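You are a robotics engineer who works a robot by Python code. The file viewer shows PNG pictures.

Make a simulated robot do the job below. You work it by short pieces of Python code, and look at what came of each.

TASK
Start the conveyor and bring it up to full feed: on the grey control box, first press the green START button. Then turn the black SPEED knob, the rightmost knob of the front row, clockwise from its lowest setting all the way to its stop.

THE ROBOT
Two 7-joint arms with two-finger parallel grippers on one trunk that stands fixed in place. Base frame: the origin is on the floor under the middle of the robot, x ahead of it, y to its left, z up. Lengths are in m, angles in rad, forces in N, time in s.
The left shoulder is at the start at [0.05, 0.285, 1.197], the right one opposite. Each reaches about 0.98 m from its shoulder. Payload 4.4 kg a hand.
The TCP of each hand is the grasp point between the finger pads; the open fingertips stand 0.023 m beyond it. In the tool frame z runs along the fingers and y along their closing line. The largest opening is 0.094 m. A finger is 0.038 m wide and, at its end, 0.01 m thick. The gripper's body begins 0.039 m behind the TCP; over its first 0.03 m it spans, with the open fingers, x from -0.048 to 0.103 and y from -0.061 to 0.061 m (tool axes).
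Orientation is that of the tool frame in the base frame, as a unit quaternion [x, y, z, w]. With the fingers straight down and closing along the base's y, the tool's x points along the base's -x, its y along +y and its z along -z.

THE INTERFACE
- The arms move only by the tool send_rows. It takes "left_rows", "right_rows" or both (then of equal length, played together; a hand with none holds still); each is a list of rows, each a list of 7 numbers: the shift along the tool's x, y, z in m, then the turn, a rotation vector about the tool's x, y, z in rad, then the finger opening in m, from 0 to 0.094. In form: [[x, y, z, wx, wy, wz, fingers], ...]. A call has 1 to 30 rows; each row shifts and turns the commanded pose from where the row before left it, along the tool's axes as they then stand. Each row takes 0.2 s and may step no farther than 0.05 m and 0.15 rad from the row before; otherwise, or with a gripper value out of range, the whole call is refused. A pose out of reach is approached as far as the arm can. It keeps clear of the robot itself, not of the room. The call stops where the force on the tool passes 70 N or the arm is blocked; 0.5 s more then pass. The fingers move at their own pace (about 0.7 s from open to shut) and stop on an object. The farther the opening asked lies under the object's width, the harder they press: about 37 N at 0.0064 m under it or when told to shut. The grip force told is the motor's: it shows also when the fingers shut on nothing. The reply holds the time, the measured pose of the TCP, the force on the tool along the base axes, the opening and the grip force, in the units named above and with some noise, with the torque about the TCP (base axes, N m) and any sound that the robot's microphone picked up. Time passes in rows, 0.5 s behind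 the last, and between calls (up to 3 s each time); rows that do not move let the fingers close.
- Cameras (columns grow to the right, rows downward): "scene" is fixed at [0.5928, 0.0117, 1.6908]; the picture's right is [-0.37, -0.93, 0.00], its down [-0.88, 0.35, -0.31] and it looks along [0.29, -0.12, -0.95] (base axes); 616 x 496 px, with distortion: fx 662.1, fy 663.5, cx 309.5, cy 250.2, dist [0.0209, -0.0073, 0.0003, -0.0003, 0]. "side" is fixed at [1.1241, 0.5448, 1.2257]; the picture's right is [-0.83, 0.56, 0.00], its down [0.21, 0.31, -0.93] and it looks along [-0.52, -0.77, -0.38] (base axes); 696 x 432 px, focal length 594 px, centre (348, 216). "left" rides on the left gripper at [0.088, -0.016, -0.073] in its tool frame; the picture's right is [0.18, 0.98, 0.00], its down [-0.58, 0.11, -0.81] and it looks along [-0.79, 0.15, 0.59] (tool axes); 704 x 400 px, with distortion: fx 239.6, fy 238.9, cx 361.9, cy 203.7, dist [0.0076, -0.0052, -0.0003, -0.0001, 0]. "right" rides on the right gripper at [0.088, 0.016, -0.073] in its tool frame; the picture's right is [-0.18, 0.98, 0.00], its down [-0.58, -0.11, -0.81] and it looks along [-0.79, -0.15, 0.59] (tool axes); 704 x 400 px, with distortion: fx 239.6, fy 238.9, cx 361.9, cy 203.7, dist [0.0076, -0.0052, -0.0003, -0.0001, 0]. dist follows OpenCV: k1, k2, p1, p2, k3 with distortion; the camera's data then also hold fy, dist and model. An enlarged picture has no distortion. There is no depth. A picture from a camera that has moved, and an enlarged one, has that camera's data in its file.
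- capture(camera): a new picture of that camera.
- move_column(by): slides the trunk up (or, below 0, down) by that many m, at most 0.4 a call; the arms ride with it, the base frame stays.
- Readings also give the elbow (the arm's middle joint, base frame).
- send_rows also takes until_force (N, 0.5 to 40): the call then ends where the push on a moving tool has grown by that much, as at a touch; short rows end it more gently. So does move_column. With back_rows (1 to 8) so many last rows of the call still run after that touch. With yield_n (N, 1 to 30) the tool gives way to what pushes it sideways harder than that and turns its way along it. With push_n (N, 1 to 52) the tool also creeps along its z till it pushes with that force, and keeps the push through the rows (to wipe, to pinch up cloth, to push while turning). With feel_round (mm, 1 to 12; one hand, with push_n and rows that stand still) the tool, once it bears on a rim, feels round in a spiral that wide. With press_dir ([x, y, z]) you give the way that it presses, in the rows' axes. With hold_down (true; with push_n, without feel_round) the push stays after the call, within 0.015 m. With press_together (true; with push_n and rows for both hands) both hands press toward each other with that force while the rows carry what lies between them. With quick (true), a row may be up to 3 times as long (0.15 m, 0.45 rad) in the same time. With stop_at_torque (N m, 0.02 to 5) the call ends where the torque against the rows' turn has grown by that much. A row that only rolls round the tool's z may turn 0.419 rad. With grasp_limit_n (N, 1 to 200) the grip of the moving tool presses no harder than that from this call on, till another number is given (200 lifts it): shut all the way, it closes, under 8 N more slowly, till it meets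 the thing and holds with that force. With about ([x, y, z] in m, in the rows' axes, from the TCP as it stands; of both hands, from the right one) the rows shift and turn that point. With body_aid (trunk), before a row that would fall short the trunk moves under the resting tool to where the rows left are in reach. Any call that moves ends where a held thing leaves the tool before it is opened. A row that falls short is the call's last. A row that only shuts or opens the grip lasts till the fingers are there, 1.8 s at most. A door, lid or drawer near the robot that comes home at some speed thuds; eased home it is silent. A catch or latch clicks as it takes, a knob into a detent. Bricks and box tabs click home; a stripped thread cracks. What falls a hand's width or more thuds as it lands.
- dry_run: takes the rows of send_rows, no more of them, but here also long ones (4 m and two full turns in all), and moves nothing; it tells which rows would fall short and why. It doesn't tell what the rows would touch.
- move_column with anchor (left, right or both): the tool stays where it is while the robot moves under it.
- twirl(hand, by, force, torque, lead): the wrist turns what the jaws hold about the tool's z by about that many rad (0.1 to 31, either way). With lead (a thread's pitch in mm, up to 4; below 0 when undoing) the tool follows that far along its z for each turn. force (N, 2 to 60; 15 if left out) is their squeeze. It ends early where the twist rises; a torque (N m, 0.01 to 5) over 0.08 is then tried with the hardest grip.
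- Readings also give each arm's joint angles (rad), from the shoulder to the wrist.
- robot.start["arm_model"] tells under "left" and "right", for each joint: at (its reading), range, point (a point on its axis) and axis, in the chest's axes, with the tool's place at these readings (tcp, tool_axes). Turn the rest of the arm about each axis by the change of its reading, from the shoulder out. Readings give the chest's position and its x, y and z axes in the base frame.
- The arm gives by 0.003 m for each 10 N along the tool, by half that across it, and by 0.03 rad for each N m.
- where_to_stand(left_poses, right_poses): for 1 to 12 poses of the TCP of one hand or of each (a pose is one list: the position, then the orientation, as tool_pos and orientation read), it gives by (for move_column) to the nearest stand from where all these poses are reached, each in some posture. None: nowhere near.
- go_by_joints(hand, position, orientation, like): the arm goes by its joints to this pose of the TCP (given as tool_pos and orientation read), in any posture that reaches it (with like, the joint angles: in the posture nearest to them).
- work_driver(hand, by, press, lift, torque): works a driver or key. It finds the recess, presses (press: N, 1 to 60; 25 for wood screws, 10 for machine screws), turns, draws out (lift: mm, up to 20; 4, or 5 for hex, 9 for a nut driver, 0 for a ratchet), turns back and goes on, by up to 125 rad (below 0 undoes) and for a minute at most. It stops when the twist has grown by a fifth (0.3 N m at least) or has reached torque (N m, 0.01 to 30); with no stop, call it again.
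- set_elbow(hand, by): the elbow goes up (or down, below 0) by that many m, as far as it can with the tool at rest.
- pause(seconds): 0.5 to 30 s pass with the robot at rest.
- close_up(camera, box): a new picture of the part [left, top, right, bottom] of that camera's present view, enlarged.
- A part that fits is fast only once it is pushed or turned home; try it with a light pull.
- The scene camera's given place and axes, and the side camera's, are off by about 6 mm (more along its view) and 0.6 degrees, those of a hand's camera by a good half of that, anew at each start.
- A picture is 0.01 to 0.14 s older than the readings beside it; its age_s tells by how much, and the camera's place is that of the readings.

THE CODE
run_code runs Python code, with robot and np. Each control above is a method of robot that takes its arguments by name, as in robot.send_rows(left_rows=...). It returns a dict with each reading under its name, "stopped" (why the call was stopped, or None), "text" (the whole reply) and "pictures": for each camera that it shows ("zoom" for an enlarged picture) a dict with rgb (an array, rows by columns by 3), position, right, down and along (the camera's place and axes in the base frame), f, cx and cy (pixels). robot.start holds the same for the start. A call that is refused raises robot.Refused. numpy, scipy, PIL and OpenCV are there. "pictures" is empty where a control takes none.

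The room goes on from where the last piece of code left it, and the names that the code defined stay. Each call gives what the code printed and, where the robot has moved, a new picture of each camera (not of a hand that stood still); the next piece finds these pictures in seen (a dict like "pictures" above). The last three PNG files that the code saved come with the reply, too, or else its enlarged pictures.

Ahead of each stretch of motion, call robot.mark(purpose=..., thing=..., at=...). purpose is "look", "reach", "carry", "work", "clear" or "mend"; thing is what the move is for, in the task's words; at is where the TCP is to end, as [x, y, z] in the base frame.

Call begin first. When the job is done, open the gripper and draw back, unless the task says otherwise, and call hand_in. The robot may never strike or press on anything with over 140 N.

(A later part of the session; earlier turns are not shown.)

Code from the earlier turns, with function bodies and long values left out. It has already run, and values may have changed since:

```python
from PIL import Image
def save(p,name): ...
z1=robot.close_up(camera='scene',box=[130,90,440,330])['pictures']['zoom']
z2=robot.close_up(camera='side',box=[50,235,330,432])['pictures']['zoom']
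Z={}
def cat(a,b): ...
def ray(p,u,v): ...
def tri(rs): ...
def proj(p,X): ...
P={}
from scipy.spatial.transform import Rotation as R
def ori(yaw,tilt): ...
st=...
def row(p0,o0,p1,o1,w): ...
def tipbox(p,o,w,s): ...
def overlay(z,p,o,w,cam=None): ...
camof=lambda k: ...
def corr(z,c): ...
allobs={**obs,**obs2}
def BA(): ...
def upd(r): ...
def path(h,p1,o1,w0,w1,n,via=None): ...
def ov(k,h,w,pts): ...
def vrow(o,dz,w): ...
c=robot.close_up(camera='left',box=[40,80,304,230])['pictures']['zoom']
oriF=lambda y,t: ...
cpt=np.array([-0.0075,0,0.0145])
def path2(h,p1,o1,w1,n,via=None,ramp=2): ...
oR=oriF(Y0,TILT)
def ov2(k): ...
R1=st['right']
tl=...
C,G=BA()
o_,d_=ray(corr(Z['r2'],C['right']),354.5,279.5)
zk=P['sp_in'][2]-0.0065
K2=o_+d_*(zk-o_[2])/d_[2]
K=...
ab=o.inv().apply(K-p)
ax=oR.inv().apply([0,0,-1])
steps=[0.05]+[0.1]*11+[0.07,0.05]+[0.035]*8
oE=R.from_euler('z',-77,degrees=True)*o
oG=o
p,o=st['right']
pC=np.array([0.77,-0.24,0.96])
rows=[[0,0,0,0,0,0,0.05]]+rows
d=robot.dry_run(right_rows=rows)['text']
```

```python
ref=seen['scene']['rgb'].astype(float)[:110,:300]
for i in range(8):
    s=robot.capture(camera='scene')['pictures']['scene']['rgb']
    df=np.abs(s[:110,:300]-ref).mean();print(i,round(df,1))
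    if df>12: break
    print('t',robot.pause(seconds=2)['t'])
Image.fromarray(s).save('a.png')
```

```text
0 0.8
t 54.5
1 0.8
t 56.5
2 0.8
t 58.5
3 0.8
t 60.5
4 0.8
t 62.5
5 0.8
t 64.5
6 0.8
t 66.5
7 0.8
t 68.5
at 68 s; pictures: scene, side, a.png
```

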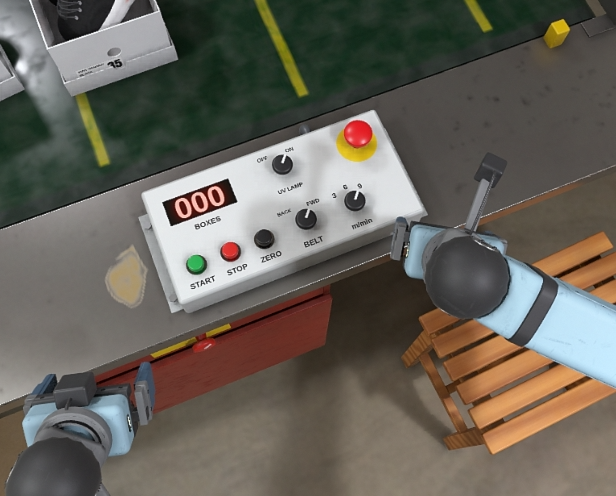

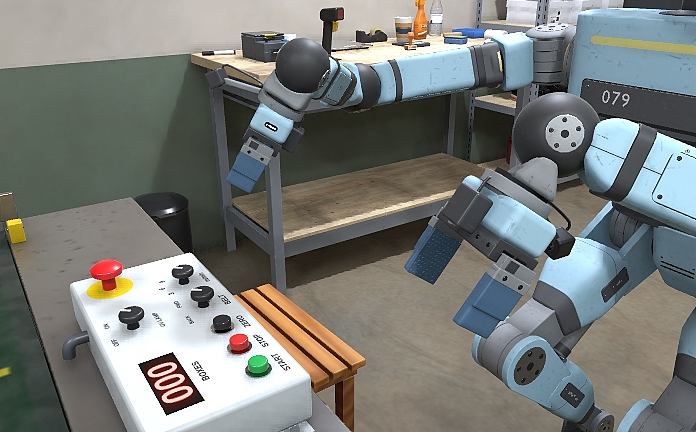

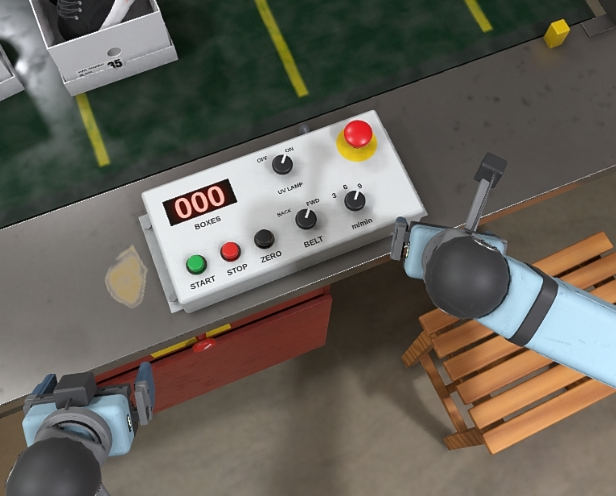

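```python
l=robot.capture(camera='left')['pictures']['left']
z=robot.close_up(camera='left',box=[0,70,280,229])['pictures']['zoom'];Z['l4']=z
z3=robot.close_up(camera='left',box=[130,125,250,193])['pictures']['zoom'];Z['l5']=z3
Image.fromarray(l['rgb'][::-1,::-1]).save('a.png')
Image.fromarray(cat(z['rgb'][::-1,::-1],z3['rgb'][::-1,::-1])).save('b.png')
```

```text
at 68 s; pictures: a.png, b.png
```

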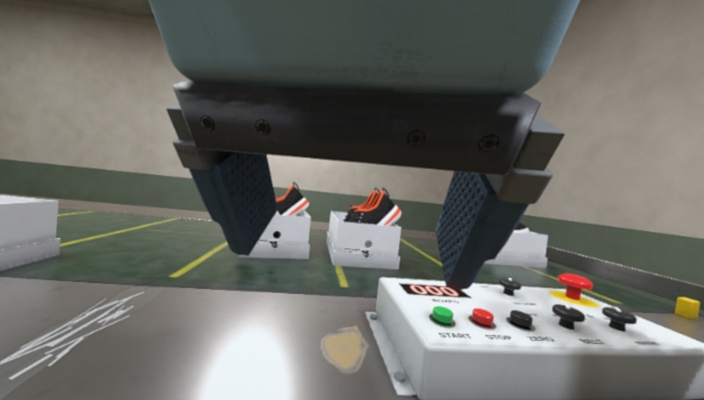

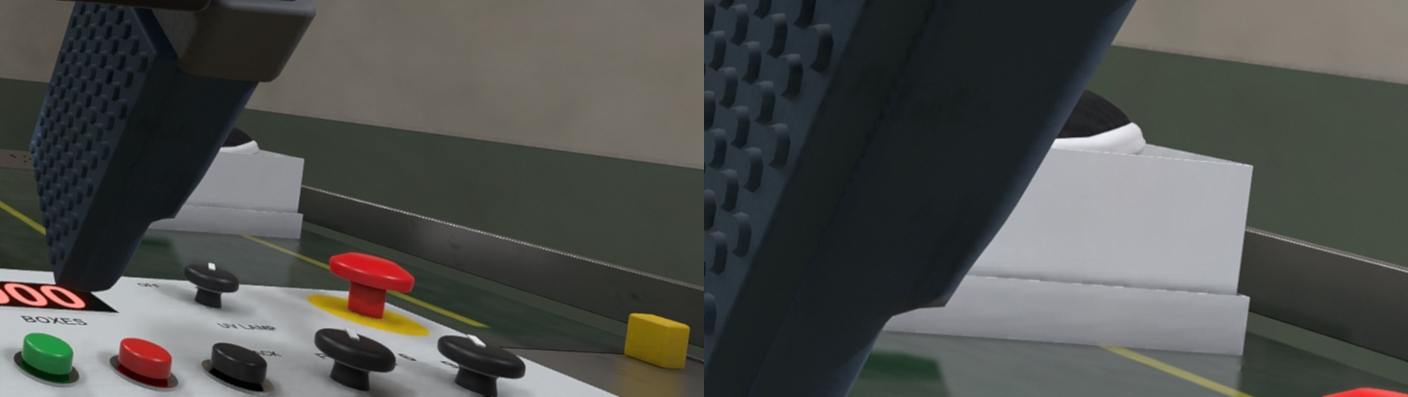

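```python
Z['sc_y']=d_y=robot.close_up(camera='scene',box=[500,0,616,94])['pictures']['zoom']
Z['si_y']=robot.close_up(camera='side',box=[0,180,116,252])['pictures']['zoom']
cc=lambda k:corr(Z[k],C[camof(k)])
H,W=Z['l4']['rgb'].shape[:2]
fl=lambda u,v:(W-1-u,H-1-v)
print('near post top',tri([ray(cc('sc_y'),320,143),ray(cc('si_y'),84,250),ray(cc('l4'),*fl(657,319))]))
sc=corr(robot.start['pictures']['scene'],C['scene'])
X,e=tri([ray(sc,488,30),ray(cc('l4'),*fl(481,326))]);print('stripe end',X,e)
for zb in (X[2]-0.005,X[2],X[2]+0.005):
    o_,d_=ray(cc('l5'),*fl(1243-704,354));print('lead box front corner',o_+d_*(zb-o_[2])/d_[2])
o_,d_=ray(corr(c,C['left']),*fl(177,166));print('far post foot',o_+d_*(X[2]-o_[2])/d_[2])
Image.fromarray(Z['l4']['rgb'][::-1,::-1]).save('a.png')
```

```text
near post top (array([ 1.0735, -0.6279,  0.8019]), [np.float64(1.3), np.float64(1.0), np.float64(1.5)])
stripe end [ 1.1343 -0.5411  0.762 ] [np.float64(0.8), np.float64(0.8)]
lead box front corner [ 1.4334 -0.6622  0.757 ]
lead box front corner [ 1.414  -0.6408  0.762 ]
lead box front corner [ 1.3947 -0.6195  0.767 ]
far post foot [ 1.7899 -0.6293  0.762 ]
at 68 s; pictures: a.png
```

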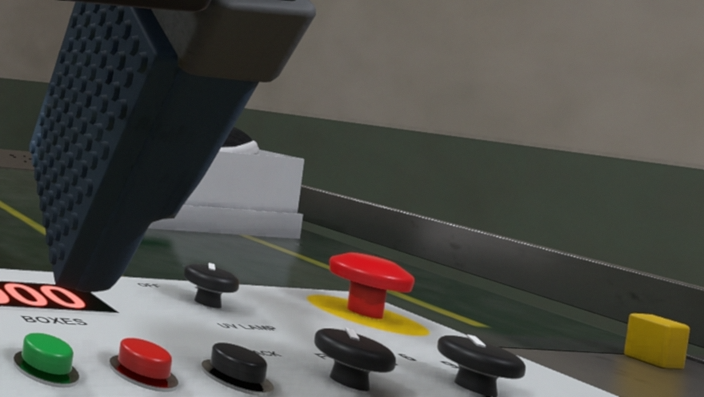

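Request:
hand_in()

```text
Handed in.
```

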